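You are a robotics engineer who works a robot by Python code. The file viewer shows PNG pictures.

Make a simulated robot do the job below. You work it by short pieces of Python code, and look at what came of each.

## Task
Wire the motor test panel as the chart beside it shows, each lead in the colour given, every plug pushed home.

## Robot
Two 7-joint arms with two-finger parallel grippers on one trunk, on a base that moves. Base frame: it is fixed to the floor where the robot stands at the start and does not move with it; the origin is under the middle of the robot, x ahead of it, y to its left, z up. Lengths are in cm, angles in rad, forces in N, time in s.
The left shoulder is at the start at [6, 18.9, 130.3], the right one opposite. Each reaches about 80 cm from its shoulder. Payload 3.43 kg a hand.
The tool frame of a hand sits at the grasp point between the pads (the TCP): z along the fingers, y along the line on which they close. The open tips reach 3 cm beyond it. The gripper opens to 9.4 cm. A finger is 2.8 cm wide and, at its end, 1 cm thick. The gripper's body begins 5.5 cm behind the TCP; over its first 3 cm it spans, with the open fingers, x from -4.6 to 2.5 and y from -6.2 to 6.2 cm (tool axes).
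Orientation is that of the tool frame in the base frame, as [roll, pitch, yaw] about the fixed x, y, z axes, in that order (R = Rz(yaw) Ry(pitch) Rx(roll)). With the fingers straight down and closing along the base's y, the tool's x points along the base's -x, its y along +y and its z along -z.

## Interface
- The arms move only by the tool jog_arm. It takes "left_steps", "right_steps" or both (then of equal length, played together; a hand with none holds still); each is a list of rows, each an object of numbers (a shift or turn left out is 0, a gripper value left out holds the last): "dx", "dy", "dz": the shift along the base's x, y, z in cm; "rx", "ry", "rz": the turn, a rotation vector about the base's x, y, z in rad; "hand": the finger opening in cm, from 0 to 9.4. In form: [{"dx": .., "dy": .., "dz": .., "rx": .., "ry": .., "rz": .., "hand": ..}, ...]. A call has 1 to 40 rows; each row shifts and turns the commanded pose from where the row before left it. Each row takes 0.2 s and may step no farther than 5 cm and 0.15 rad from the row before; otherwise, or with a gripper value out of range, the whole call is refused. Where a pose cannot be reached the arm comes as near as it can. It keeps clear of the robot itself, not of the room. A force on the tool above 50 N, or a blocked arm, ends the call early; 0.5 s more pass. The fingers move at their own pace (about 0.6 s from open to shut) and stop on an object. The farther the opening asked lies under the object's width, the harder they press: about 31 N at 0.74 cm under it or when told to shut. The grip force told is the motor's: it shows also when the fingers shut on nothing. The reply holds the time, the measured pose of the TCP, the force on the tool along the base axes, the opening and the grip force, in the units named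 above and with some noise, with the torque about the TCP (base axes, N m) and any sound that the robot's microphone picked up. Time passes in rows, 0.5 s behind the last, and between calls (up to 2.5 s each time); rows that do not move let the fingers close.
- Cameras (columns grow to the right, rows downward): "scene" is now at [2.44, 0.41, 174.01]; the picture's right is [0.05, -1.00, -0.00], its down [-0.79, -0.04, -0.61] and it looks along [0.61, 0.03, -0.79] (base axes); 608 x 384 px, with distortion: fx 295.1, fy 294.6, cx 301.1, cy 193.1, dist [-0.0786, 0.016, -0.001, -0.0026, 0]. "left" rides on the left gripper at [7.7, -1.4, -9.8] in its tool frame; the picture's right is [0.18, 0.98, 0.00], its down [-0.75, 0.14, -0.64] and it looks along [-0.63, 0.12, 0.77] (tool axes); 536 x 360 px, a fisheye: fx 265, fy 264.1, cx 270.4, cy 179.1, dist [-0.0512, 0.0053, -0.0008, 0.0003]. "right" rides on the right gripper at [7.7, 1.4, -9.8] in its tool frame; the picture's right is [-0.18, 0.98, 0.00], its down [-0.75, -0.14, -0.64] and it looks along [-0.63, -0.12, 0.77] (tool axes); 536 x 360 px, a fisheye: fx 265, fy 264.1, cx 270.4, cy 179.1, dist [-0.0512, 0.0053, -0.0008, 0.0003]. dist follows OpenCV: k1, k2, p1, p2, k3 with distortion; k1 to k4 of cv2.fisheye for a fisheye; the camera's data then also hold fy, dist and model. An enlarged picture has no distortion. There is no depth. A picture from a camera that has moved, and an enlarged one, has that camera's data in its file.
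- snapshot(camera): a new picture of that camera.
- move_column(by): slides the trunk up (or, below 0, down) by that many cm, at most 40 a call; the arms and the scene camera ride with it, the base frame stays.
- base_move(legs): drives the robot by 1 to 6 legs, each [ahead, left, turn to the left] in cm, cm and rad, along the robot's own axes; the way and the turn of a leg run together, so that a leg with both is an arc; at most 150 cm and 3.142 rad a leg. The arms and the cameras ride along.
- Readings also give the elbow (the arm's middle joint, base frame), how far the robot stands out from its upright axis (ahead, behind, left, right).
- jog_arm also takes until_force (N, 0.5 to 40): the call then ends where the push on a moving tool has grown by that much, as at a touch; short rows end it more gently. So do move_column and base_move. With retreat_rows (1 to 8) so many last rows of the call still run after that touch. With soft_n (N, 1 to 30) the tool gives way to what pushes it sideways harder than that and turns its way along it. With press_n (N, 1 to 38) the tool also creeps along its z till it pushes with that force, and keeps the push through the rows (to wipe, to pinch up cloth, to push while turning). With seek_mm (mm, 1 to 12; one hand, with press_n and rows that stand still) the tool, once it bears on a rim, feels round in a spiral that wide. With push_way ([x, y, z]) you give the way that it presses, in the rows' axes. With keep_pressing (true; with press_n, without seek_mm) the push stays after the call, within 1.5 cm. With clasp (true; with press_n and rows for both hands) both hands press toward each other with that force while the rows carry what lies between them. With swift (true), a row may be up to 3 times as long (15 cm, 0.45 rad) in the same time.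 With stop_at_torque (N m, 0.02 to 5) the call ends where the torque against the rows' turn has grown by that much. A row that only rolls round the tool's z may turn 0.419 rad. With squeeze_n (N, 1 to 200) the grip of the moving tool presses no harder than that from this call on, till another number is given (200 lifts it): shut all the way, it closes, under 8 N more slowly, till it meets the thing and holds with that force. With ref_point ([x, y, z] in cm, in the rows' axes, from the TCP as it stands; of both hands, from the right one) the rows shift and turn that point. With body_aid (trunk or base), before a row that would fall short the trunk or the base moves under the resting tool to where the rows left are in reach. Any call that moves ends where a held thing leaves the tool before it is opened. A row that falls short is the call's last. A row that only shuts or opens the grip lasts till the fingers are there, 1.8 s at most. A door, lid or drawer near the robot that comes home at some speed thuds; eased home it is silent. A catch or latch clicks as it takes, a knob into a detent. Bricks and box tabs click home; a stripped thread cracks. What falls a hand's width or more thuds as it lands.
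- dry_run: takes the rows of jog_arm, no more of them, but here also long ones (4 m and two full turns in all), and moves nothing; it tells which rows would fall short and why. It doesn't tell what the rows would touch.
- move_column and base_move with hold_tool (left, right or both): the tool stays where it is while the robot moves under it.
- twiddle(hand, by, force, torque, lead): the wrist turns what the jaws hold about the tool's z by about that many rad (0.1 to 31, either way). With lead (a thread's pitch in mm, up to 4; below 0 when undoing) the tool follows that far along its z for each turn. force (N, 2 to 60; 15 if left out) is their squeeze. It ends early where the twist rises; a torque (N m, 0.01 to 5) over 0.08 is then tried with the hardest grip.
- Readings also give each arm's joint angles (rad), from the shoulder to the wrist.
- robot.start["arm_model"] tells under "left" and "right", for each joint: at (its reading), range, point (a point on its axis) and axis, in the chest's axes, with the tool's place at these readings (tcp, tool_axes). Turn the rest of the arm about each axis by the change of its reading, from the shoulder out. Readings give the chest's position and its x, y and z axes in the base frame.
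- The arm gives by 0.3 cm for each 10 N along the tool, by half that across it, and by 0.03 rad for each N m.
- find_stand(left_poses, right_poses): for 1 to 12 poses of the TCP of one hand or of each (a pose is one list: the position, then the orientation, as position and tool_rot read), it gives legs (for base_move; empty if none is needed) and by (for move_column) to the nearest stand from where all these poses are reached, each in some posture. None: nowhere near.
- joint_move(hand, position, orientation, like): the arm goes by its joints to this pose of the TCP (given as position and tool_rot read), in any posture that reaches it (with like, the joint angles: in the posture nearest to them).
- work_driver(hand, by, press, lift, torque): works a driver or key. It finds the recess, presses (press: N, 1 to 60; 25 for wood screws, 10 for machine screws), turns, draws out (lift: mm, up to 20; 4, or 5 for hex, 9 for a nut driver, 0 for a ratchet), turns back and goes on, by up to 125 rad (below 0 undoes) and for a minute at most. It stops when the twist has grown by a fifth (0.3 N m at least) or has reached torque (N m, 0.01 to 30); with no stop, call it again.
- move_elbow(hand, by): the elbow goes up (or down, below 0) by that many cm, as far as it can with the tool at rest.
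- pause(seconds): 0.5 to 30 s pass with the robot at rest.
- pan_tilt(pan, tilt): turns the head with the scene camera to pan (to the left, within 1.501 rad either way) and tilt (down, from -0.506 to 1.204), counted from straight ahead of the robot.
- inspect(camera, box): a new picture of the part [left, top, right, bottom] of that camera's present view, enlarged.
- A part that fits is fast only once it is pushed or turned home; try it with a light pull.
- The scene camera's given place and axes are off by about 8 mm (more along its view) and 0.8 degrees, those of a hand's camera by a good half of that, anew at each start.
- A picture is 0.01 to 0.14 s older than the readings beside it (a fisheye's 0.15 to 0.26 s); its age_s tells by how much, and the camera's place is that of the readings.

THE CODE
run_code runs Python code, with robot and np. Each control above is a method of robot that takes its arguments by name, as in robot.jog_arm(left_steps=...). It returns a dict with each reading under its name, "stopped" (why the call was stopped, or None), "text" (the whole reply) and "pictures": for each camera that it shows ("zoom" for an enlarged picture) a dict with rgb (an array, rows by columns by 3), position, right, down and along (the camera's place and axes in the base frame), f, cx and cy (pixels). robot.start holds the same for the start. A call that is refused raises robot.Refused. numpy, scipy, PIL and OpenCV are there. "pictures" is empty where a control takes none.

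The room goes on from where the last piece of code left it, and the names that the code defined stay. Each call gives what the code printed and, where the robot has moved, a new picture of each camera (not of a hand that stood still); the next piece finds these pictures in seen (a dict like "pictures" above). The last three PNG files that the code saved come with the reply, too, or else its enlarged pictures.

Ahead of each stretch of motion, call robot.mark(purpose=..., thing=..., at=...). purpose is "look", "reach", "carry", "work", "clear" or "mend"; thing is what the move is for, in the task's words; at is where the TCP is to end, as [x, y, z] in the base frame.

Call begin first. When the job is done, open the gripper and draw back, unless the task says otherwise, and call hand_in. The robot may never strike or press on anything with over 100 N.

Request:
begin()

```text
The code runs in /workdir/runs/start0.
time: 0.0
left_position: [43.24, 16.55, 99.93]
left_tool_rot: [-3.141, -0.001, -3.141]
left_ft_force: [-0.5, -0.3, 0.0]
left_moment: [-0.03, 0.01, 0.0]
left_width: 9.42
left_grip_force: 0.0
left_joint angles: [-0.063, 0.707, 0.454, 1.698, 0.0, 0.283, 0.063]
left_elbow: [32.15, 16.81, 145.62]
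right_position: [36.67, -19.2, 99.95]
right_tool_rot: [3.141, -0.002, -3.141]
right_ft_force: [-0.2, 0.8, 0.7]
right_moment: [0.05, 0.0, 0.01]
right_width: 9.39
right_grip_force: 0.0
right_joint angles: [0.01, 0.618, 0.489, 1.96, 0.0, 0.073, -0.01]
right_elbow: [30.93, -19.14, 147.27]
trunk travel left (down, up): [-87.5, 11.5]
robot x, y, heading: [0.04, 0.09, 0.003]
stands out: [47.9, 23.0, 25.8, 25.5]
chest position: [0.3, -0.06, 130.2]
chest axes: [[1.0, 0.0, -0.0019], [0.0, 1.0, 0.0001], [0.0019, -0.0001, 1.0]]
head pan, tilt: [0.052, 0.915]
at 0 s; pictures: scene, right, left
```

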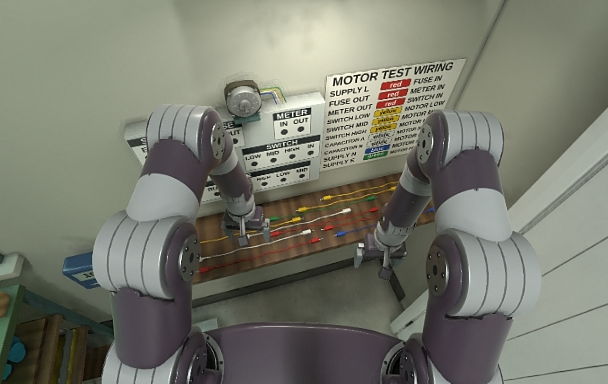

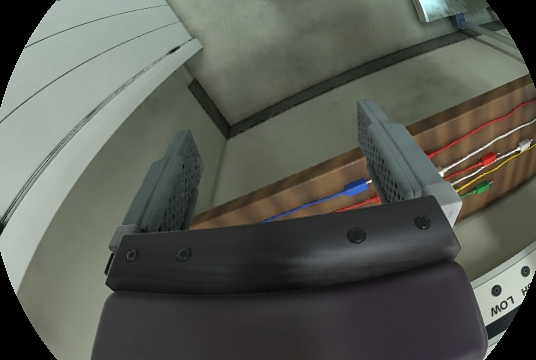

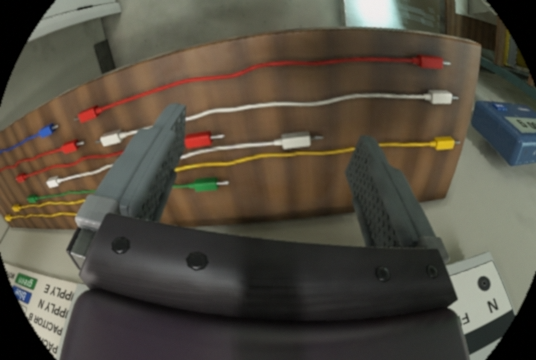

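```python
from PIL import Image
import cv2
def save(p,name,scale=1):
    im=Image.fromarray(np.asarray(p['rgb']).astype(np.uint8))
    if scale!=1: im=im.resize((int(im.width*scale),int(im.height*scale)),Image.LANCZOS)
    im.save(name)
print(robot.start.keys())
print({k:v for k,v in robot.start['pictures']['scene'].items() if k!='rgb'})
print(robot.start['arm_model'])
r=robot.inspect(camera='scene',box=[310,50,480,180]); save(r['pictures']['zoom'],'a.png'); print(r['text'])
print({k:v for k,v in r['pictures']['zoom'].items() if k!='rgb'})
r=robot.inspect(camera='scene',box=[110,70,335,220]); save(r['pictures']['zoom'],'b.png')
r=robot.inspect(camera='scene',box=[180,160,450,300]); save(r['pictures']['zoom'],'c.png')
```

```text
dict_keys(['stopped', 'text', 'time', 'left_position', 'left_tool_rot', 'left_ft_force', 'left_moment', 'left_width', 'left_grip_force', 'left_joint angles', 'left_elbow', 'right_position', 'right_tool_rot', 'right_ft_force', 'right_moment', 'right_width', 'right_grip_force', 'right_joint angles', 'right_elbow', 'trunk travel left (down, up)', 'robot x, y, heading', 'stands out', 'chest position', 'chest axes', 'head pan, tilt', 'pictures', 'arm_model'])
{'position': array([  2.44,   0.41, 174.01]), 'right': array([ 5.270e-02, -9.986e-01, -2.000e-04]), 'down': array([-0.7926, -0.0417, -0.6083]), 'along': array([ 0.6075,  0.0322, -0.7937]), 'f': 295.1, 'cx': 301.1, 'cy': 193.1, 'fy': 294.6, 'dist': array([-0.0786,  0.016 , -0.001 , -0.0026,  0.    ]), 'model': 'radial', 'age_s': 0.036}
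{'left': {'at': [-0.06353, 0.70633, 0.45326, 1.69873, -0.00017, 0.28205, 0.06353], 'range': [[-2.25147, 2.25147], [-0.31416, 2.70526], [-0.45379, 1.65806], [0.03491, 2.56563], [-2.86234, 2.86234], [-2.00713, 0.95993], [-3.00197, 3.00197]], 'point': [[5.77, 18.89, -9.95], [5.75, 18.89, 0.05], [16.01, 18.24, 12.15], [31.91, 17.23, 15.34], [37.66, 16.87, 8.01], [42.82, 16.54, -9.64], [42.85, 16.54, -16.64]], 'axis': [[-0.0019, 0.0001, 1.0], [0.0634, 0.998, 0.0], [0.0634, 0.998, 0.0], [0.0634, 0.998, 0.0], [-0.2806, 0.0178, 0.9597], [0.0636, 0.998, 0.0001], [-0.003, 0.0001, 1.0]], 'slides': [False, False, False, False, False, False, False], 'tcp': [42.89, 16.54, -30.14], 'tool_axes': [[-1.0, 0.0001, -0.003], [0.0001, 1.0, -0.0001], [0.003, -0.0001, -1.0]]}, 'right': {'at': [0.011, 0.61802, 0.48887, 1.9607, -0.00035, 0.0733, -0.01082], 'range': [[-2.25147, 2.25147], [-0.31416, 2.70526], [-0.45379, 1.65806], [0.03491, 2.56563], [-2.86234, 2.86234], [-2.00713, 0.95993], [-3.00197, 3.00197]], 'point': [[5.77, -18.87, -9.95], [5.75, -18.87, 0.05], [14.92, -18.97, 13.01], [30.66, -19.14, 17.04], [34.78, -19.19, 8.68], [36.18, -19.21, -9.66], [36.19, -19.21, -16.66]], 'axis': [[0.0019, -0.0001, -1.0], [0.011, 0.9999, -0.0001], [0.011, 0.9999, -0.0001], [0.011, 0.9999, -0.0001], [0.0759, -0.0009, -0.9971], [0.0106, 0.9999, -0.0001], [0.0028, -0.0001, -1.0]], 'slides': [False, False, False, False, False, False, False], 'tcp': [36.23, -19.21, -30.16], 'tool_axes': [[-1.0, -0.0001, -0.0028], [-0.0001, 1.0, -0.0001], [0.0028, -0.0001, -1.0]]}}
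2.80 times; it has an f, cx and cy of its own
{'position': array([  2.44,   0.41, 174.01]), 'right': array([ 5.270e-02, -9.986e-01, -2.000e-04]), 'down': array([-0.7926, -0.0417, -0.6083]), 'along': array([ 0.6075,  0.0322, -0.7937]), 'f': 826.2, 'cx': 27.7, 'cy': 420.5, 'age_s': 0.036}
at 0 s; pictures: a.png, b.png, c.png
```

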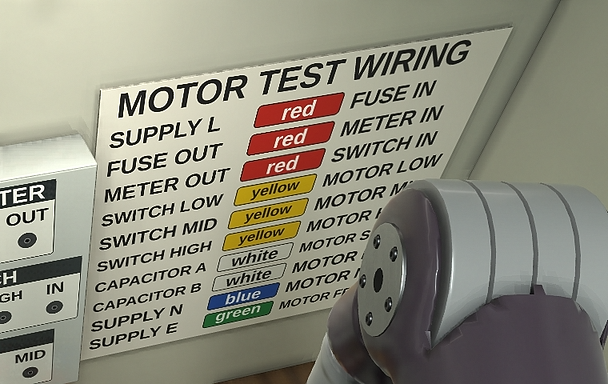

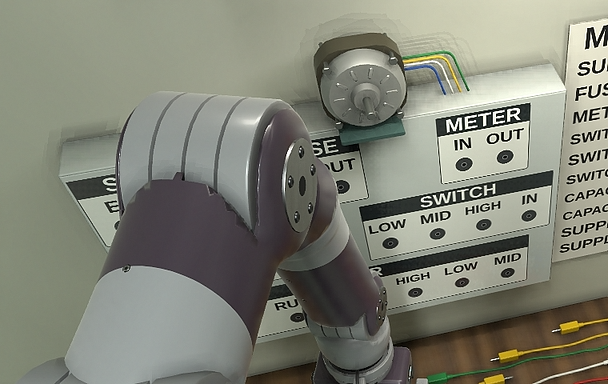

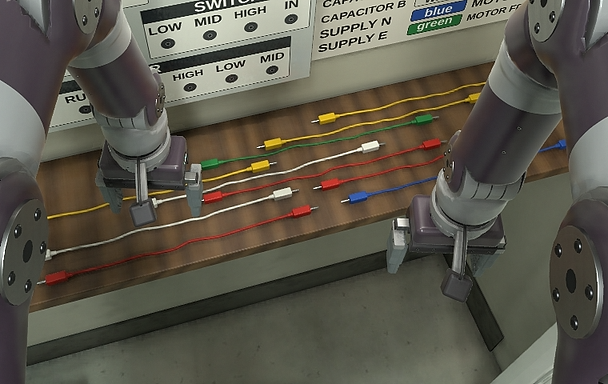

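```python
S0=robot.start['pictures']
for c in ['left','right']:
    print({k:v for k,v in S0[c].items() if k!='rgb'})
save(S0['left'],'a.png',2); save(S0['right'],'b.png',2); save(S0['scene'],'c.png',2)
```

```text
{'position': array([ 35.65,  14.99, 109.65]), 'right': array([-0.1857,  0.9826, -0.0015]), 'down': array([0.7536, 0.1434, 0.6416]), 'along': array([ 0.6307,  0.118 , -0.767 ]), 'f': 265.0, 'cx': 270.4, 'cy': 179.1, 'fy': 264.1, 'dist': array([-0.0512,  0.0053, -0.0008,  0.0003]), 'model': 'fisheye', 'age_s': 0.229}
{'position': array([ 28.78, -17.78, 109.67]), 'right': array([1.832e-01, 9.831e-01, 4.000e-04]), 'down': array([ 0.7541, -0.1407,  0.6415]), 'along': array([ 0.6307, -0.1172, -0.7671]), 'f': 265.0, 'cx': 270.4, 'cy': 179.1, 'fy': 264.1, 'dist': array([-0.0512,  0.0053, -0.0008,  0.0003]), 'model': 'fisheye', 'age_s': 0.176}
at 0 s; pictures: a.png, b.png, c.png
```

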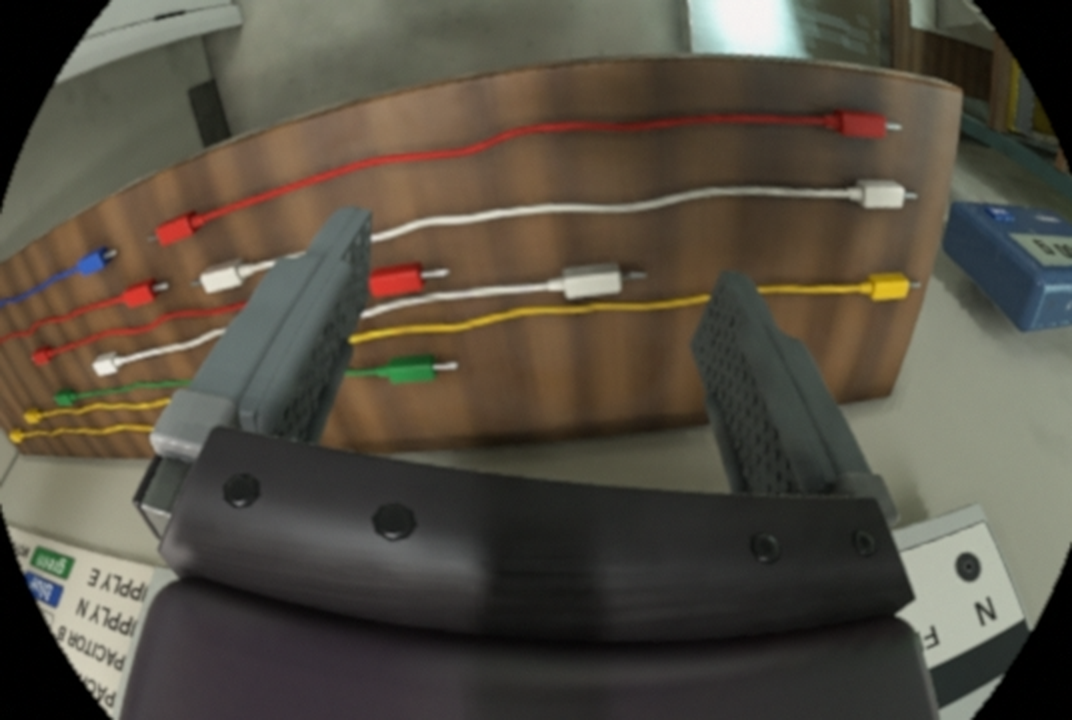

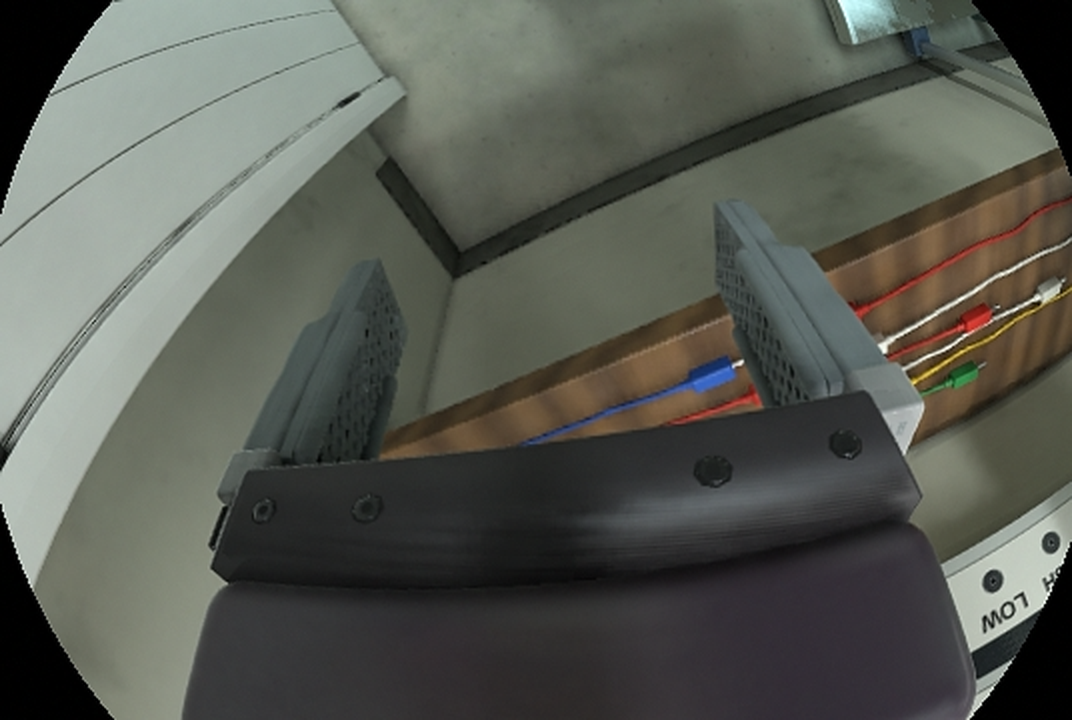

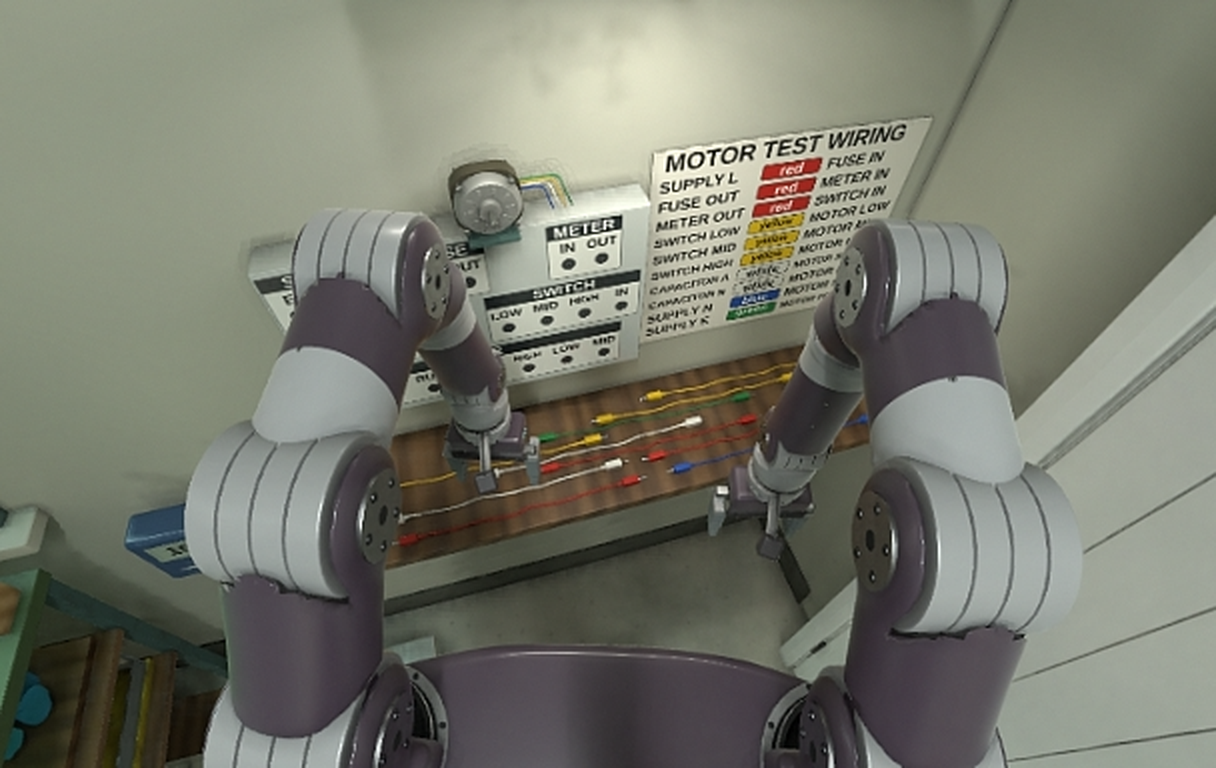

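```python
from scipy.spatial.transform import Rotation as Rot
from scipy.optimize import least_squares
np.set_printoptions(precision=2,suppress=True,linewidth=160)
def camR(p):
    M=np.array([p['right'],p['down'],p['along']],float).T
    u,s,vt=np.linalg.svd(M); return u@vt
def K_(p): return np.array([[p['f'],0,p['cx']],[0,p.get('fy',p['f']),p['cy']],[0,0,1.]])
def raycam(p,uv):
    uv=np.array(uv,float).reshape(-1,1,2)
    m=p.get('model')
    if m=='fisheye':
        x=(uv[:,0,0]-p['cx'])/p['f']; y=(uv[:,0,1]-p['cy'])/p['fy']
        rd=np.hypot(x,y); th=rd.copy(); k=p['dist']
        for _ in range(20):
            f=th*(1+k[0]*th**2+k[1]*th**4+k[2]*th**6+k[3]*th**8)-rd
            df=1+3*k[0]*th**2+5*k[1]*th**4+7*k[2]*th**6+9*k[3]*th**8
            th-=f/df
        s=np.sin(th)/np.maximum(rd,1e-9)
        d=np.c_[x*s,y*s,np.cos(th)]
    elif m=='radial':
        n=cv2.undistortPointsIter(uv,K_(p),np.array(p['dist'],float),None,None,(cv2.TERM_CRITERIA_COUNT|cv2.TERM_CRITERIA_EPS,50,1e-9))[:,0]
        d=np.c_[n,np.ones(len(n))]
    else:
        d=np.c_[(uv[:,0,0]-p['cx'])/p['f'],(uv[:,0,1]-p['cy'])/p.get('fy',p['f']),np.ones(len(uv))]
    return d/np.linalg.norm(d,axis=1)[:,None]
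def ray(p,uv):
    return np.array(p['position'],float),(camR(p)@raycam(p,uv)[0])
def projcam(p,c):
    c=np.atleast_2d(c); m=p.get('model')
    if m=='fisheye':
        r=np.hypot(c[:,0],c[:,1]); th=np.arctan2(r,c[:,2]); k=p['dist']
        td=th*(1+k[0]*th**2+k[1]*th**4+k[2]*th**6+k[3]*th**8)
        s=td/np.maximum(r,1e-9)
        return np.c_[p['f']*c[:,0]*s+p['cx'],p['fy']*c[:,1]*s+p['cy']]
    if m=='radial':
        return cv2.projectPoints(c.astype(float),np.zeros(3),np.zeros(3),K_(p),np.array(p['dist'],float))[0][:,0]
    return np.c_[p['f']*c[:,0]/c[:,2]+p['cx'],p.get('fy',p['f'])*c[:,1]/c[:,2]+p['cy']]
def proj(p,X):
    return projcam(p,(np.atleast_2d(np.array(X,float))-np.array(p['position']))@camR(p))
def tri(*obs):
    A=np.zeros((3,3));b=np.zeros(3);L=[]
    for p,uv in obs:
        o,d=ray(p,uv);P=np.eye(3)-np.outer(d,d);A+=P;b+=P@o;L.append((o,P))
    X=np.linalg.solve(A,b)
    return X,[round(float(np.linalg.norm(P@(X-o))),2) for o,P in L]
def onplane(p,uv,n,c):
    o,d=ray(p,uv); n=np.array(n,float); return o+d*(c-n@o)/(n@d)
def onz(p,uv,z): return onplane(p,uv,[0,0,1],z)
sc,L,R=S0['scene'],S0['left'],S0['right']
h=lambda u,v:((u+.5)/2-.5,(v+.5)/2-.5)
print('red1 R',tri((sc,h(630,482)),(L,h(175,230))))
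print('white1 R',tri((sc,h(613,465)),(L,h(220,277))))
print('blue L',tri((sc,h(681,468)),(L,h(93,263)),(R,h(712,377))))
print('red1 L',tri((sc,h(408,540)),(L,h(862,125))))
print('green L',tri((sc,h(547,438)),(L,h(413,369)),(R,h(964,376))))
print('red3 L',tri((sc,h(549,467)),(L,h(396,279)),(R,h(977,318))))
print('white2 R',tri((sc,h(693,422)),(L,h(106,364))))
print('motor LOW',tri((sc,h(567,359)),(R,h(992,580))))
print('motor HIGH',tri((sc,h(529,367)),(R,h(1051,542))))
print('switch LOW',tri((sc,h(509,327)),(R,h(992,580))))
# floor line of wall
for uv in [(400,598),(550,561),(700,523)]: print(onz(sc,h(*uv),10))
for uv in [(390,566),(550,526),(720,485)]: print('front',onz(sc,h(*uv),85))
for uv in [(395,435),(600,392),(790,348)]: print('back',onz(sc,h(*uv),85))
```

```text
red1 R (array([47.58, -1.58, 89.68]), [0.31, 0.31])
white1 R (array([50.19,  1.21, 89.97]), [0.5, 0.5])
blue L (array([ 51.25, -10.94,  87.56]), [1.17, 0.54, 0.93])
red1 L (array([37.17, 32.67, 85.69]), [0.67, 0.67])
green L (array([56.66, 12.14, 86.71]), [1.1, 0.87, 0.69])
red3 L (array([50.61, 11.04, 86.85]), [1.3, 0.9, 0.81])
white2 R (array([ 59.71, -12.38,  89.13]), [0.68, 0.68])
motor LOW (array([ 62.62,   9.53, 101.83]), [0.34, 0.34])
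motor HIGH (array([ 60.42,  15.34, 101.99]), [0.41, 0.41])
switch LOW (array([73.56, 20.01, 98.48]), [0.98, 0.98])
[50.78 59.42 10.  ]
[64.07 18.81 10.  ]
[ 78.07 -24.77  10.  ]
front [33.53 35.26 85.  ]
front [41.75 11.01 85.  ]
front [ 50.61 -16.95  85.  ]
back [57.61 40.78 85.  ]
back [69.28  4.46 85.  ]
back [ 82.4 -33.3  85. ]
at 0 s; pictures: none, as the robot has not moved
```

```python
a=0.316
def Wm(a): return np.array([[np.cos(a),np.sin(a),0],[-np.sin(a),np.cos(a),0],[0,0,1]])
W=Wm(a)
n=W[0]
for nm,uv in dict(pTR=(650,205),pBR=(637,357),pTL=(250,277),mIN=(568,263),mOUT=(601,258),sLOW=(509,327),sMID=(546,320),sHIGH=(584,312),sIN=(621,305),mHIGH=(529,367),mLOW=(567,359),mMID=(603,352),mRUN=(434,387),fOUT=(472,282)).items():
    print(nm,W@onplane(sc,h(*uv),n,62.3))
for nm,uv in dict(cTL=(653,152),cTR=(932,118),cBL=(643,343),corner1=(1010,5),corner2=(910,215)).items():
    print(nm,W@onplane(sc,h(*uv),n,66.3))
for nm,uv in dict(r1L=(408,540),r1R=(630,482),w1L=(400,519),w1R=(613,465),blL=(681,468),blR=(865,420),r2L=(655,457),r3L=(549,467),r3R=(747,420),w2R=(693,422),y1R=(593,440),gL=(547,438),gR=(740,398),y2L=(604,419),y2R=(787,378),y3L=(653,397)).items():
    print(nm,W@onz(sc,h(*uv),87.5))
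for uv in [(960,92),(890,395)]: print('shelf left end',W@onz(L,h(*uv),87))
print('floor corner',W@onz(R,h(456,275),10),'door',W@onz(R,h(390,78),0),W@onz(R,h(335,10),0), W@onz(sc,h(785,665),0), W@onz(sc,h(803,600),0))
print('left stuff',W@onz(sc,h(435,637),30),W@onz(sc,h(50,570),90),W@onz(sc,h(225,650),20))
```

```text
pTR [ 62.3  -22.74 129.01]
pBR [ 62.3  -22.39  99.25]
pTL [ 62.3   26.03 128.6 ]
mIN [ 62.3  -11.72 121.87]
mOUT [ 62.3  -16.26 121.73]
sLOW [ 62.3   -2.54 112.  ]
sMID [ 62.3   -7.97 111.97]
sHIGH [ 62.3  -13.66 112.12]
sIN [ 62.3 -19.3 112.1]
mHIGH [ 62.3   -4.49 102.31]
mLOW [ 62.3  -10.62 102.36]
mMID [ 62.3  -16.54 102.28]
mRUN [ 62.3   10.4  102.18]
fOUT [ 62.3    1.13 121.58]
cTL [ 66.3  -24.14 133.94]
cTR [ 66.3  -65.84 133.71]
cBL [ 66.3  -24.78  97.72]
corner1 [ 66.3  -70.62 148.31]
corner2 [ 66.3  -70.06 116.38]
r1L [45.26 19.44 87.5 ]
r1R [ 46.17 -16.8   87.5 ]
w1L [49.18 20.42 87.5 ]
w1R [ 50.   -14.96  87.5 ]
blL [ 46.44 -25.81  87.5 ]
blR [ 46.82 -61.3   87.5 ]
r2L [ 49.63 -22.26  87.5 ]
r3L [52.42 -4.51 87.5 ]
r3R [ 52.54 -40.49  87.5 ]
w2R [ 54.69 -31.    87.5 ]
y1R [ 55.68 -12.97  87.5 ]
gL [58.15 -5.37 87.5 ]
gR [ 57.4 -41.2  87.5]
y2L [ 59.43 -15.95  87.5 ]
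y2R [ 59.4  -51.72  87.5 ]
y3L [ 61.79 -25.85  87.5 ]
shelf left end [41.81 25.1  87.  ]
shelf left end [63.98 25.36 87.  ]
floor corner [ 64.81 -70.7   10.  ] door [ 20.35 -60.79   0.  ] [ -0.36 -62.03   0.  ] [ 23.55 -58.71   0.  ] [ 38.84 -71.62   0.  ]
left stuff [47.45 28.31 30.  ] [52.32 73.21 90.  ] [59.98 82.79 20.  ]
at 0 s; pictures: none, as the robot has not moved
```

```python
r=robot.inspect(camera='left',box=[255,110,345,170]); z1=r['pictures']['zoom']; save(z1,'a.png',2)
r=robot.inspect(camera='scene',box=[285,205,385,265]); z2=r['pictures']['zoom']; save(z2,'b.png',2)
r=robot.inspect(camera='scene',box=[335,225,435,290]); z3=r['pictures']['zoom']; save(z3,'c.png',2)
```

```text
at 0 s; pictures: a.png, b.png, c.png
```

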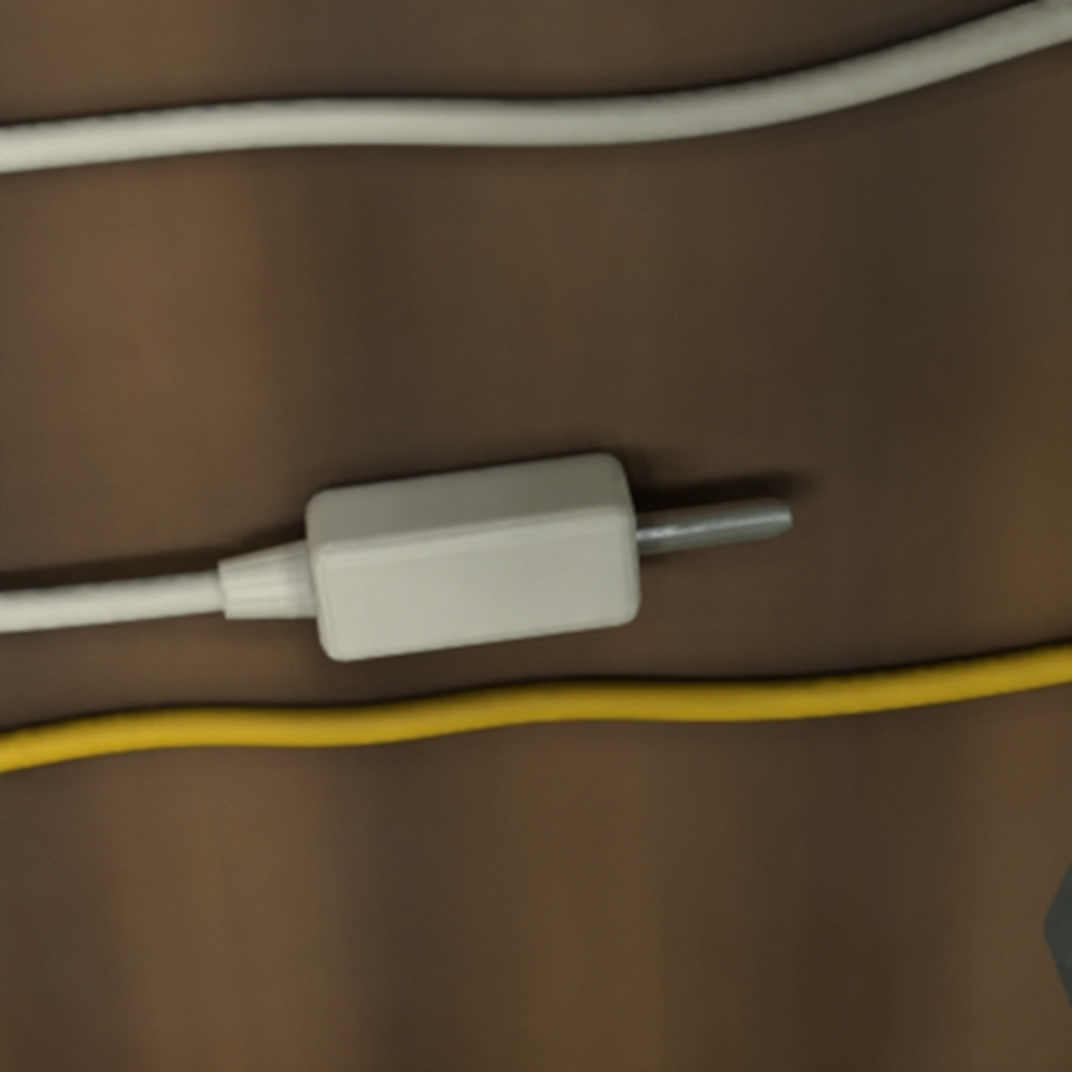

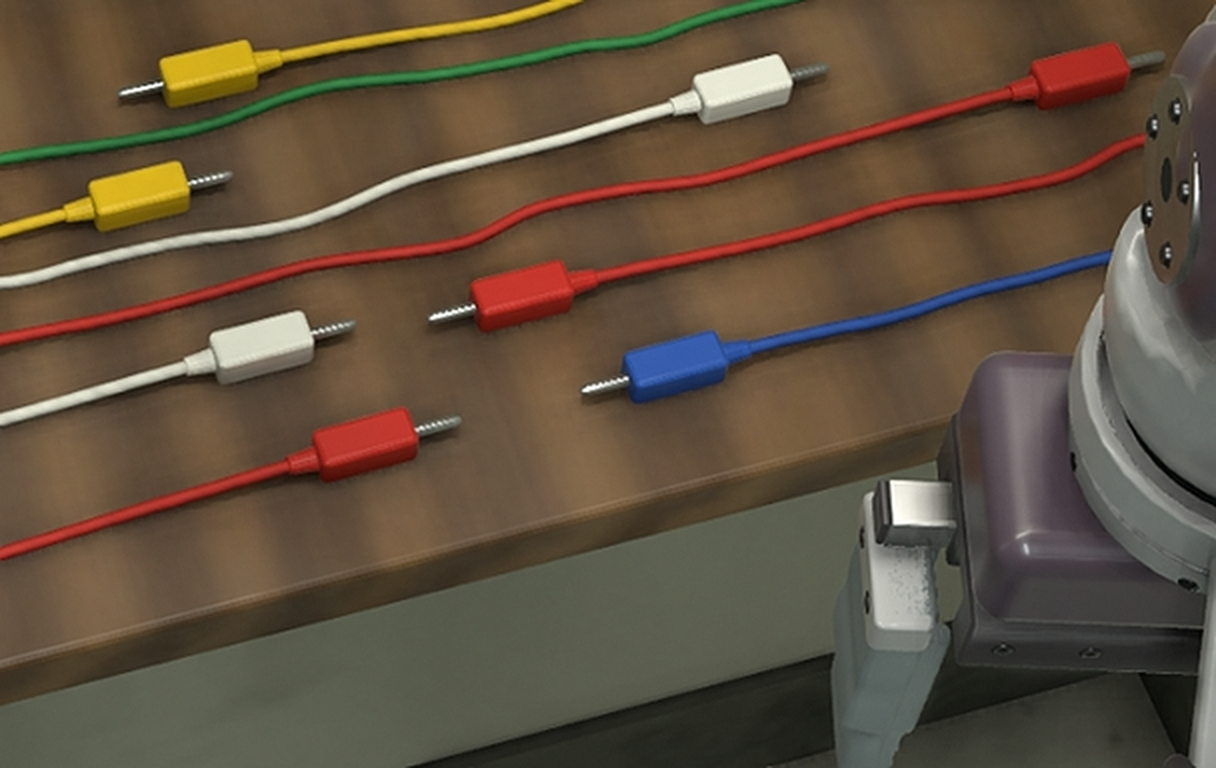

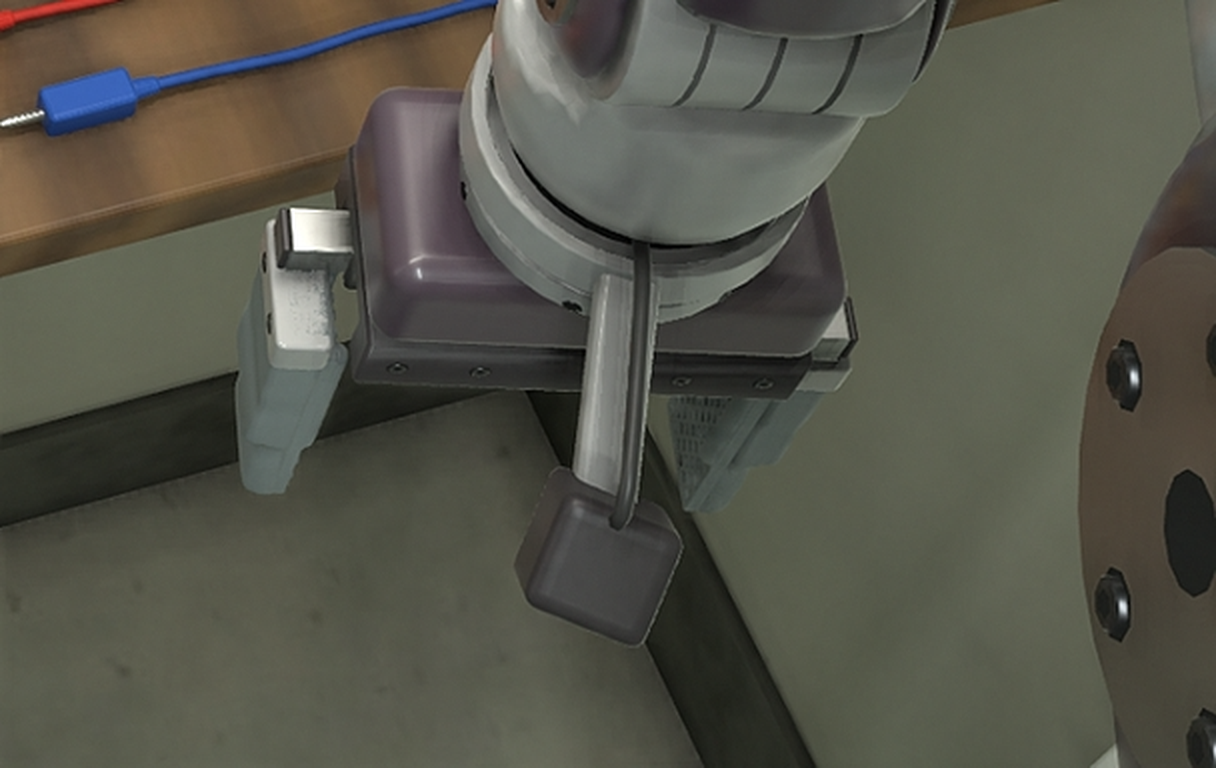

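```python
r=robot.inspect(camera='right',box=[335,85,465,215]); zf=r['pictures']['zoom']; save(zf,'a.png',2)
r=robot.inspect(camera='right',box=[100,115,230,245]); zg=r['pictures']['zoom']; save(zg,'b.png',2)
print({k:v for k,v in zf.items() if k!='rgb'},zf['rgb'].shape)
print({k:v for k,v in zg.items() if k!='rgb'})
print({k:v for k,v in z1.items() if k!='rgb'})
for nm,uv,z in [('topfar back',(335,660),88.4),('topfar front',(638,618),88.4),('topnear back',(318,548),88.4),('topnear front',(632,508),88.4),('botnear back',(312,492),87),('botnear front',(620,452),87),('pin tip',(792,513),87.7),('pin base',(638,535),87.7),('boot end',(222,590),87.7),('cab1',(100,580),87.2),('cab2',(100,625),87.2)]:
    print(nm,W@onz(z1,h(*uv),z))
```

```text
{'position': array([ 28.78, -17.78, 109.67]), 'right': array([0.18, 0.98, 0.  ]), 'down': array([ 0.75, -0.14,  0.64]), 'along': array([ 0.63, -0.12, -0.77]), 'f': 702.1, 'cx': -176.1, 'cy': 378.6, 'age_s': 0.176} (536, 536, 3)
{'position': array([ 28.78, -17.78, 109.67]), 'right': array([0.18, 0.98, 0.  ]), 'down': array([ 0.75, -0.14,  0.64]), 'along': array([ 0.63, -0.12, -0.77]), 'f': 833.8, 'cx': 663.9, 'cy': 264.0, 'age_s': 0.176}
{'position': array([ 35.65,  14.99, 109.65]), 'right': array([-0.19,  0.98, -0.  ]), 'down': array([0.75, 0.14, 0.64]), 'along': array([ 0.63,  0.12, -0.77]), 'f': 1493.9, 'cx': 89.2, 'cy': 501.2, 'age_s': 0.229}
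topfar back [52.58  2.64 88.4 ]
topfar front [52.49  5.2  88.4 ]
topnear back [51.48  2.61 88.4 ]
topnear front [51.43  5.18 88.4 ]
botnear back [51.76  2.58 87.  ]
botnear front [51.71  5.23 87.  ]
pin tip [52.07  6.58 87.7 ]
pin base [52.12  5.29 87.7 ]
boot end [52.21  1.73 87.7 ]
cab1 [52.28  0.65 87.2 ]
cab2 [52.74  0.58 87.2 ]
at 0 s; pictures: a.png, b.png
```

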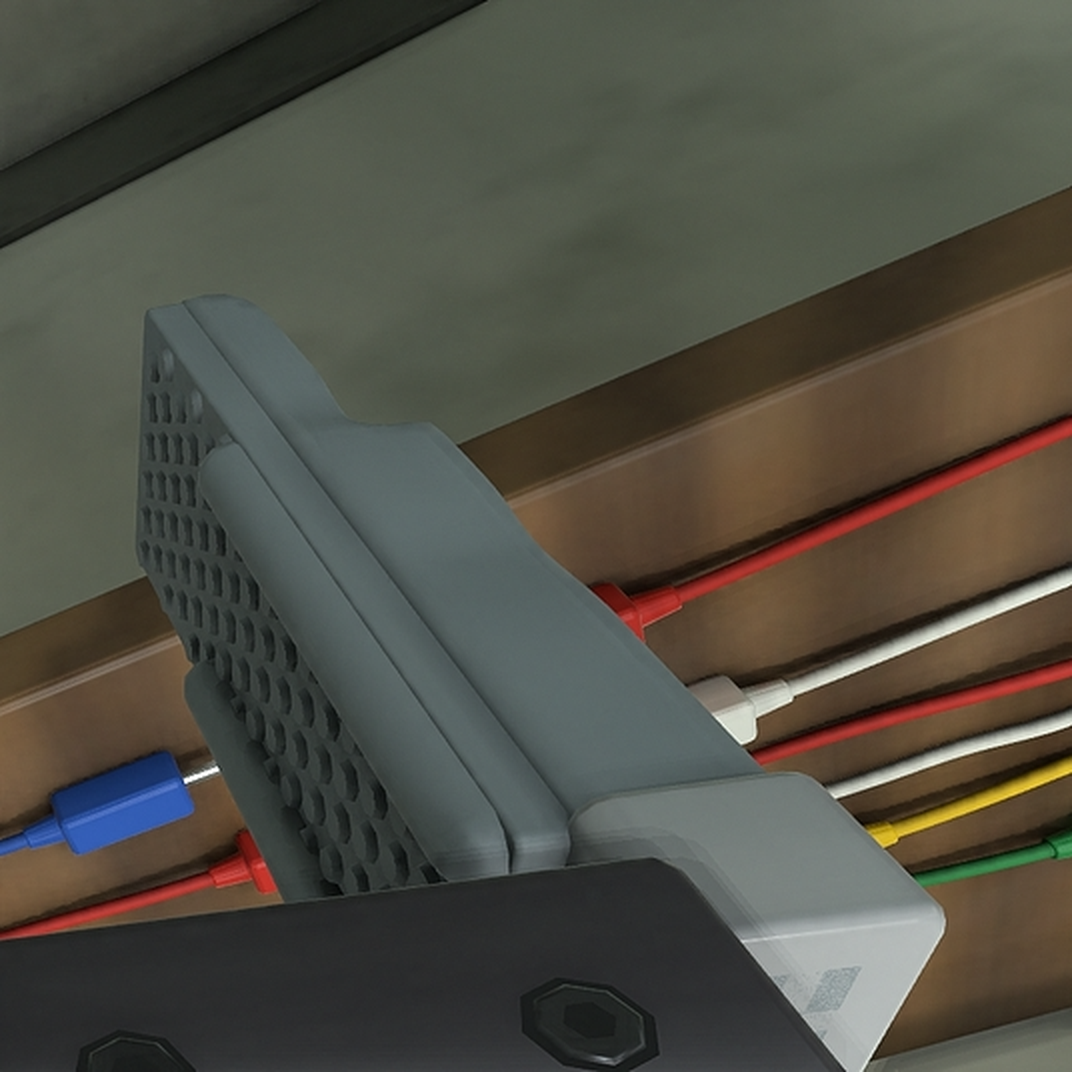

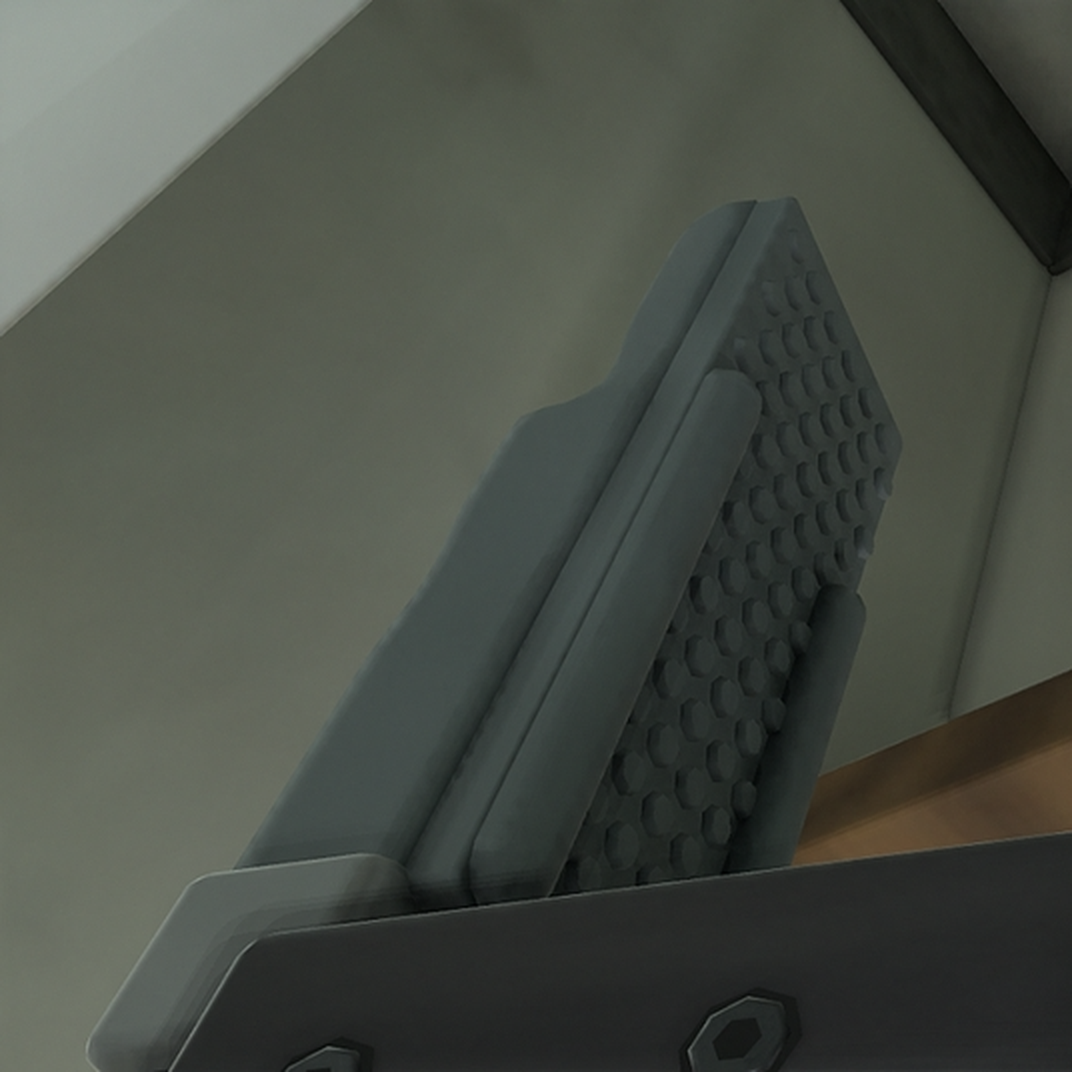

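```python
def toolpose(r,hd):
    return np.array(r[hd+'_position'],float),Rot.from_euler('xyz',r[hd+'_tool_rot']).as_matrix()
p,Rt=toolpose(robot.start,'right')
for z,uv,y in [(zf,(147,308),4.7),(zf,(136,556),4.7),(zg,(795,198),-4.7),(zg,(903,442),-4.7),(zf,(225,445),4.7),(zg,(720,370),-4.7)]:
    o,d=ray(z,h(*uv)); o=Rt.T@(o-p); d=Rt.T@d; print(o+d*(y-o[1])/d[1])
AM=robot.start['arm_model']
def skew(a): return np.array([[0,-a[2],a[1]],[a[2],0,-a[0]],[-a[1],a[0],0]])
MOD={}
for hd in AM:
    m=AM[hd]; ax=np.array(m['axis'],float); ax/=np.linalg.norm(ax,axis=1)[:,None]
    T=np.array(m['tool_axes'],float).T; u_,s_,v_=np.linalg.svd(T)
    MOD[hd]=dict(at=np.array(m['at']),ax=ax,pt=np.array(m['point'],float),tcp=np.array(m['tcp'],float),T=u_@v_,rng=np.array(m['range']),Kx=[skew(x) for x in ax])
def fk(hd,q):
    m=MOD[hd]; Rr=np.eye(3); t=np.zeros(3); pts=[];axs=[]
    for i in range(7):
        pts.append(Rr@m['pt'][i]+t); axs.append(Rr@m['ax'][i])
        d=q[i]-m['at'][i]; Kx=m['Kx'][i]; Ri=np.eye(3)+np.sin(d)*Kx+(1-np.cos(d))*Kx@Kx
        t=t+Rr@(m['pt'][i]-Ri@m['pt'][i]); Rr=Rr@Ri
    return Rr@m['tcp']+t,Rr@m['T'],np.array(pts),np.array(axs)
def ik(hd,p,Rt,q0,it=60,center=0.15):
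    m=MOD[hd]; q=np.array(q0,float); lo,hi=m['rng'].T
    for k in range(it):
        pp,RR,pts,axs=fk(hd,q)
        e=np.r_[(p-pp)/20,Rot.from_matrix(Rt@RR.T).as_rotvec()]
        J=np.r_[np.cross(axs,pp-pts).T/20,axs.T]
        Jp=J.T@np.linalg.inv(J@J.T+1e-3*np.eye(6))
        dl=np.maximum(0.6-(q-lo),0); dh=np.maximum(0.6-(hi-q),0)
        g=(dl-dh)*center*(k<it-10)*3
        dq=Jp@e+(np.eye(7)-Jp@J)@g
        dq*=min(1,0.4/np.abs(dq).max()) if np.abs(dq).max()>0 else 1
        q=np.clip(q+dq,lo,hi)
    pp,RR,pts,axs=fk(hd,q)
    err=np.linalg.norm(p-pp)+20*np.linalg.norm(Rot.from_matrix(Rt@RR.T).as_rotvec())
    return q,err,np.min(np.minimum(q-lo,hi-q))
def Rz(t): return Rot.from_euler('z',t).as_matrix()
def grip_R(yaw,th,roll=0,top=True):
    # pin points along yaw; tool z tilted th from down toward pin
    s,c=np.sin(th),np.cos(th)
    z=np.array([s,0,-c]); x=np.array([c,0,s])*(1 if top else -1)
    M=np.c_[x,np.cross(z,x),z]
    return Rz(yaw)@Rot.from_euler('x',roll).as_matrix()@M
d2r=np.pi/180
def test(hd,tip,Rt,st,seeds):
    ub,vb,hdg,zc=st
    p=np.array(tip)-3*Rt[:,2]
    pc=Rz(-hdg)@(p-np.array([ub,vb,zc])); Rc=Rz(-hdg)@Rt
    best=None
    for s in seeds:
        q,e,mg=ik(hd,pc,Rc,s)
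        if best is None or (e<0.3,mg if e<0.3 else -e)>(best[1]<0.3,best[2] if best[1]<0.3 else -best[1]): best=(q,e,mg)
    return best
th=55*d2r
for st in [(8,-25,0,122),(12,-25,-0.2,122)]:
  print(st)
  for hd,tip,yaw in [('left',(61,-26,88.3),70),('right',(61,-61,88.3),-70),('left',(46,-26,88.3),90),('right',(46,-61,88.3),-90)]:
    Rt=grip_R(yaw*d2r,th)
    for j5,j6,j7 in [(2,-1,2),(-2,-1,-2),(2,-1,-2),(-2,-1,2),(1,.7,1),(-1,.7,-1)]:
        q,e,mg=test(hd,tip,Rt,st,[[0,1,.5,1.2,j5,j6,j7]])
        if e<.5: print(hd,tip,q,round(e,2),round(mg,2))
for st in [(0,-8,0,125),(5,-8,0,130)]:
  print(st)
  for hd,tip in [('left',(60,-3,112)),('left',(60,-10,102)),('right',(60,-10,102)),('right',(60,-16,122))]:
    Rt=grip_R(0,th)
    for j5,j6,j7 in [(.5,-1,2.5),(-.5,-1,-2.5),(.5,-1,-2.5),(-.5,-1,2.5),(2,.7,1),(-2,.7,-1),(2,.7,-1),(-2,.7,1)]:
        q,e,mg=test(hd,tip,Rt,st,[[0,1,.5,1.2,j5,j6,j7]])
        if e<.5: print(hd,tip,q,round(e,2),round(mg,2))
```

```text
[2.51 4.7  1.8 ]
[0.02 4.7  1.81]
[ 1.48 -4.7   3.84]
[-1.36 -4.7   3.85]
[ 2.34  4.7  -0.33]
[ 1.38 -4.7   1.24]
(8, -25, 0, 122)
left (61, -26, 88.3) [-0.75  1.81 -0.1   0.41  2.29 -1.55  2.23] 0.0 0.35
left (61, -26, 88.3) [-0.75  1.81 -0.1   0.41  2.29 -1.55  2.23] 0.0 0.35
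right (61, -61, 88.3) [-0.02  0.81  1.13  0.72  1.62 -0.89  2.54] 0.0 0.46
right (61, -61, 88.3) [-0.02  0.81  1.13  0.72  1.62 -0.89  2.54] 0.0 0.46
right (61, -61, 88.3) [-0.02  0.92  0.82  1.03 -1.62  0.89 -0.46] 0.0 0.07
left (46, -26, 88.3) [-0.88  1.31  0.45  0.66  2.6  -1.56  2.71] 0.0 0.27
left (46, -26, 88.3) [-0.88  1.3   0.48  0.63  2.6  -1.57  2.7 ] 0.0 0.27
right (46, -61, 88.3) [-0.07  0.59  1.28  1.05  1.79 -0.99  2.87] 0.0 0.13
right (46, -61, 88.3) [-0.07  0.59  1.28  1.05  1.79 -0.99  2.87] 0.0 0.13
right (46, -61, 88.3) [-0.07  0.87  0.71  1.53 -1.48  0.96 -0.04] 0.1 0.0
(12, -25, -0.2, 122)
left (61, -26, 88.3) [-0.64  1.2   0.64  0.61  2.31 -1.37  2.52] 0.0 0.48
left (61, -26, 88.3) [-0.64  1.2   0.64  0.61  2.31 -1.37  2.52] 0.0 0.48
right (61, -61, 88.3) [-0.24  0.8   1.13  0.72  1.63 -0.9   2.54] 0.0 0.46
right (61, -61, 88.3) [-0.24  0.8   1.13  0.72  1.63 -0.9   2.54] 0.0 0.46
right (61, -61, 88.3) [-0.24  0.92  0.81  1.06 -1.61  0.9  -0.45] 0.0 0.06
left (46, -26, 88.3) [-0.79  0.98  0.96  0.6   2.68 -1.49  2.82] 0.0 0.18
left (46, -26, 88.3) [-0.79  0.98  0.96  0.6   2.68 -1.49  2.82] 0.0 0.18
right (46, -61, 88.3) [-0.29  0.58  1.28  1.06  1.81 -1.    2.88] 0.0 0.12
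right (46, -61, 88.3) [-0.29  0.58  1.28  1.06  1.81 -1.    2.88] 0.0 0.12
right (46, -61, 88.3) [-0.29  0.88  0.68  1.55 -1.46  0.96 -0.03] 0.07 0.0
(0, -8, 0, 125)
left (60, -3, 112) [-0.38  0.15  0.97  1.36  0.89 -0.4   2.51] 0.0 0.47
left (60, -3, 112) [-0.38  0.15  0.96  1.36  0.89 -0.4   2.51] 0.0 0.47
left (60, -3, 112) [-0.38  0.12  1.03  1.3   0.93 -0.39  2.47] 0.0 0.44
left (60, -3, 112) [-0.38  0.22  0.85  1.45 -2.31  0.42 -0.56] 0.0 0.53
left (60, -3, 112) [-0.38 -0.15  1.66  0.68  1.66 -0.31  1.7 ] 0.27 0.0
left (60, -3, 112) [-0.38  0.22  0.84  1.46 -2.32  0.42 -0.55] 0.0 0.53
left (60, -10, 102) [-0.54  0.44  1.13  0.97  1.02 -0.51  2.52] 0.0 0.49
left (60, -10, 102) [-0.54  0.44  1.13  0.97  1.02 -0.51  2.52] 0.0 0.49
left (60, -10, 102) [-0.54  0.47  1.07  1.03 -2.15  0.53 -0.59] 0.0 0.43
left (60, -10, 102) [-0.54  0.52  0.96  1.13 -2.21  0.55 -0.52] 0.0 0.41
right (60, -10, 102) [-0.45  0.36  1.2   1.02  0.84 -0.5   2.64] 0.0 0.36
right (60, -10, 102) [-0.45  0.36  1.2   1.02  0.84 -0.5   2.64] 0.0 0.36
right (60, -10, 102) [-0.45  0.39  1.13  1.08 -2.34  0.52 -0.46] 0.0 0.44
right (60, -10, 102) [-0.45  0.39  1.13  1.08 -2.34  0.52 -0.46] 0.0 0.44
right (60, -16, 122) [-0.3   0.28  0.23  1.85  0.99 -0.29  2.35] 0.0 0.6
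right (60, -16, 122) [-0.3   0.31  0.18  1.88  0.98 -0.3   2.36] 0.0 0.62
right (60, -16, 122) [-0.3   0.09  0.6   1.61  1.2  -0.26  2.13] 0.0 0.41
right (60, -16, 122) [-0.3   0.28  0.24  1.85 -2.15  0.29 -0.8 ] 0.0 0.59
right (60, -16, 122) [-0.3   0.    0.77  1.49  1.36 -0.25  1.96] 0.0 0.32
right (60, -16, 122) [-0.3   0.3   0.21  1.86 -2.16  0.3  -0.79] 0.0 0.61
(5, -8, 0, 130)
left (60, -3, 112) [-0.43  0.1   1.12  1.45  0.71 -0.56  2.77] 0.0 0.23
left (60, -3, 112) [-0.43  0.1   1.12  1.45  0.71 -0.56  2.77] 0.0 0.23
left (60, -3, 112) [-0.43  0.12  1.09  1.47 -2.45  0.57 -0.35] 0.0 0.39
left (60, -3, 112) [-0.43  0.12  1.09  1.47 -2.45  0.57 -0.35] 0.0 0.39
left (60, -10, 102) [-0.61  0.47  1.23  1.02  0.89 -0.65  2.75] 0.0 0.25
left (60, -10, 102) [-0.61  0.47  1.23  1.02  0.89 -0.65  2.75] 0.0 0.25
left (60, -10, 102) [-0.61  0.51  1.14  1.11 -2.29  0.67 -0.35] 0.0 0.29
left (60, -10, 102) [-0.61  0.51  1.14  1.11 -2.29  0.67 -0.35] 0.0 0.29
right (60, -10, 102) [-0.51  0.41  1.25  1.13  0.7  -0.67  2.87] 0.0 0.13
right (60, -10, 102) [-0.51  0.41  1.25  1.13  0.7  -0.67  2.87] 0.0 0.13
right (60, -10, 102) [-0.51  0.43  1.21  1.16 -2.45  0.68 -0.26] 0.0 0.28
right (60, -10, 102) [-0.51  0.43  1.21  1.16 -2.45  0.68 -0.26] 0.0 0.28
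right (60, -16, 122) [-0.35  0.11  0.56  1.9   0.7  -0.45  2.7 ] 0.0 0.31
right (60, -16, 122) [-0.35  0.11  0.55  1.9   0.7  -0.45  2.7 ] 0.0 0.3
right (60, -16, 122) [-0.35  0.01  0.72  1.79  0.76 -0.42  2.63] 0.0 0.33
right (60, -16, 122) [-0.35  0.16  0.47  1.95 -2.47  0.46 -0.42] 0.0 0.4
right (60, -16, 122) [-0.35  0.16  0.46  1.96 -2.47  0.46 -0.41] 0.0 0.39
at 0 s; pictures: none, as the robot has not moved
```

```python
r=robot.inspect(camera='scene',box=[240,140,340,200]); zs=r['pictures']['zoom']; save(zs,'a.png',2)
r=robot.inspect(camera='right',box=[470,250,536,316]); zr=r['pictures']['zoom']; save(zr,'b.png',2)
r=robot.inspect(camera='left',box=[440,245,536,341]); zl=r['pictures']['zoom']; save(zl,'c.png',2)
```

```text
at 0 s; pictures: a.png, b.png, c.png
```

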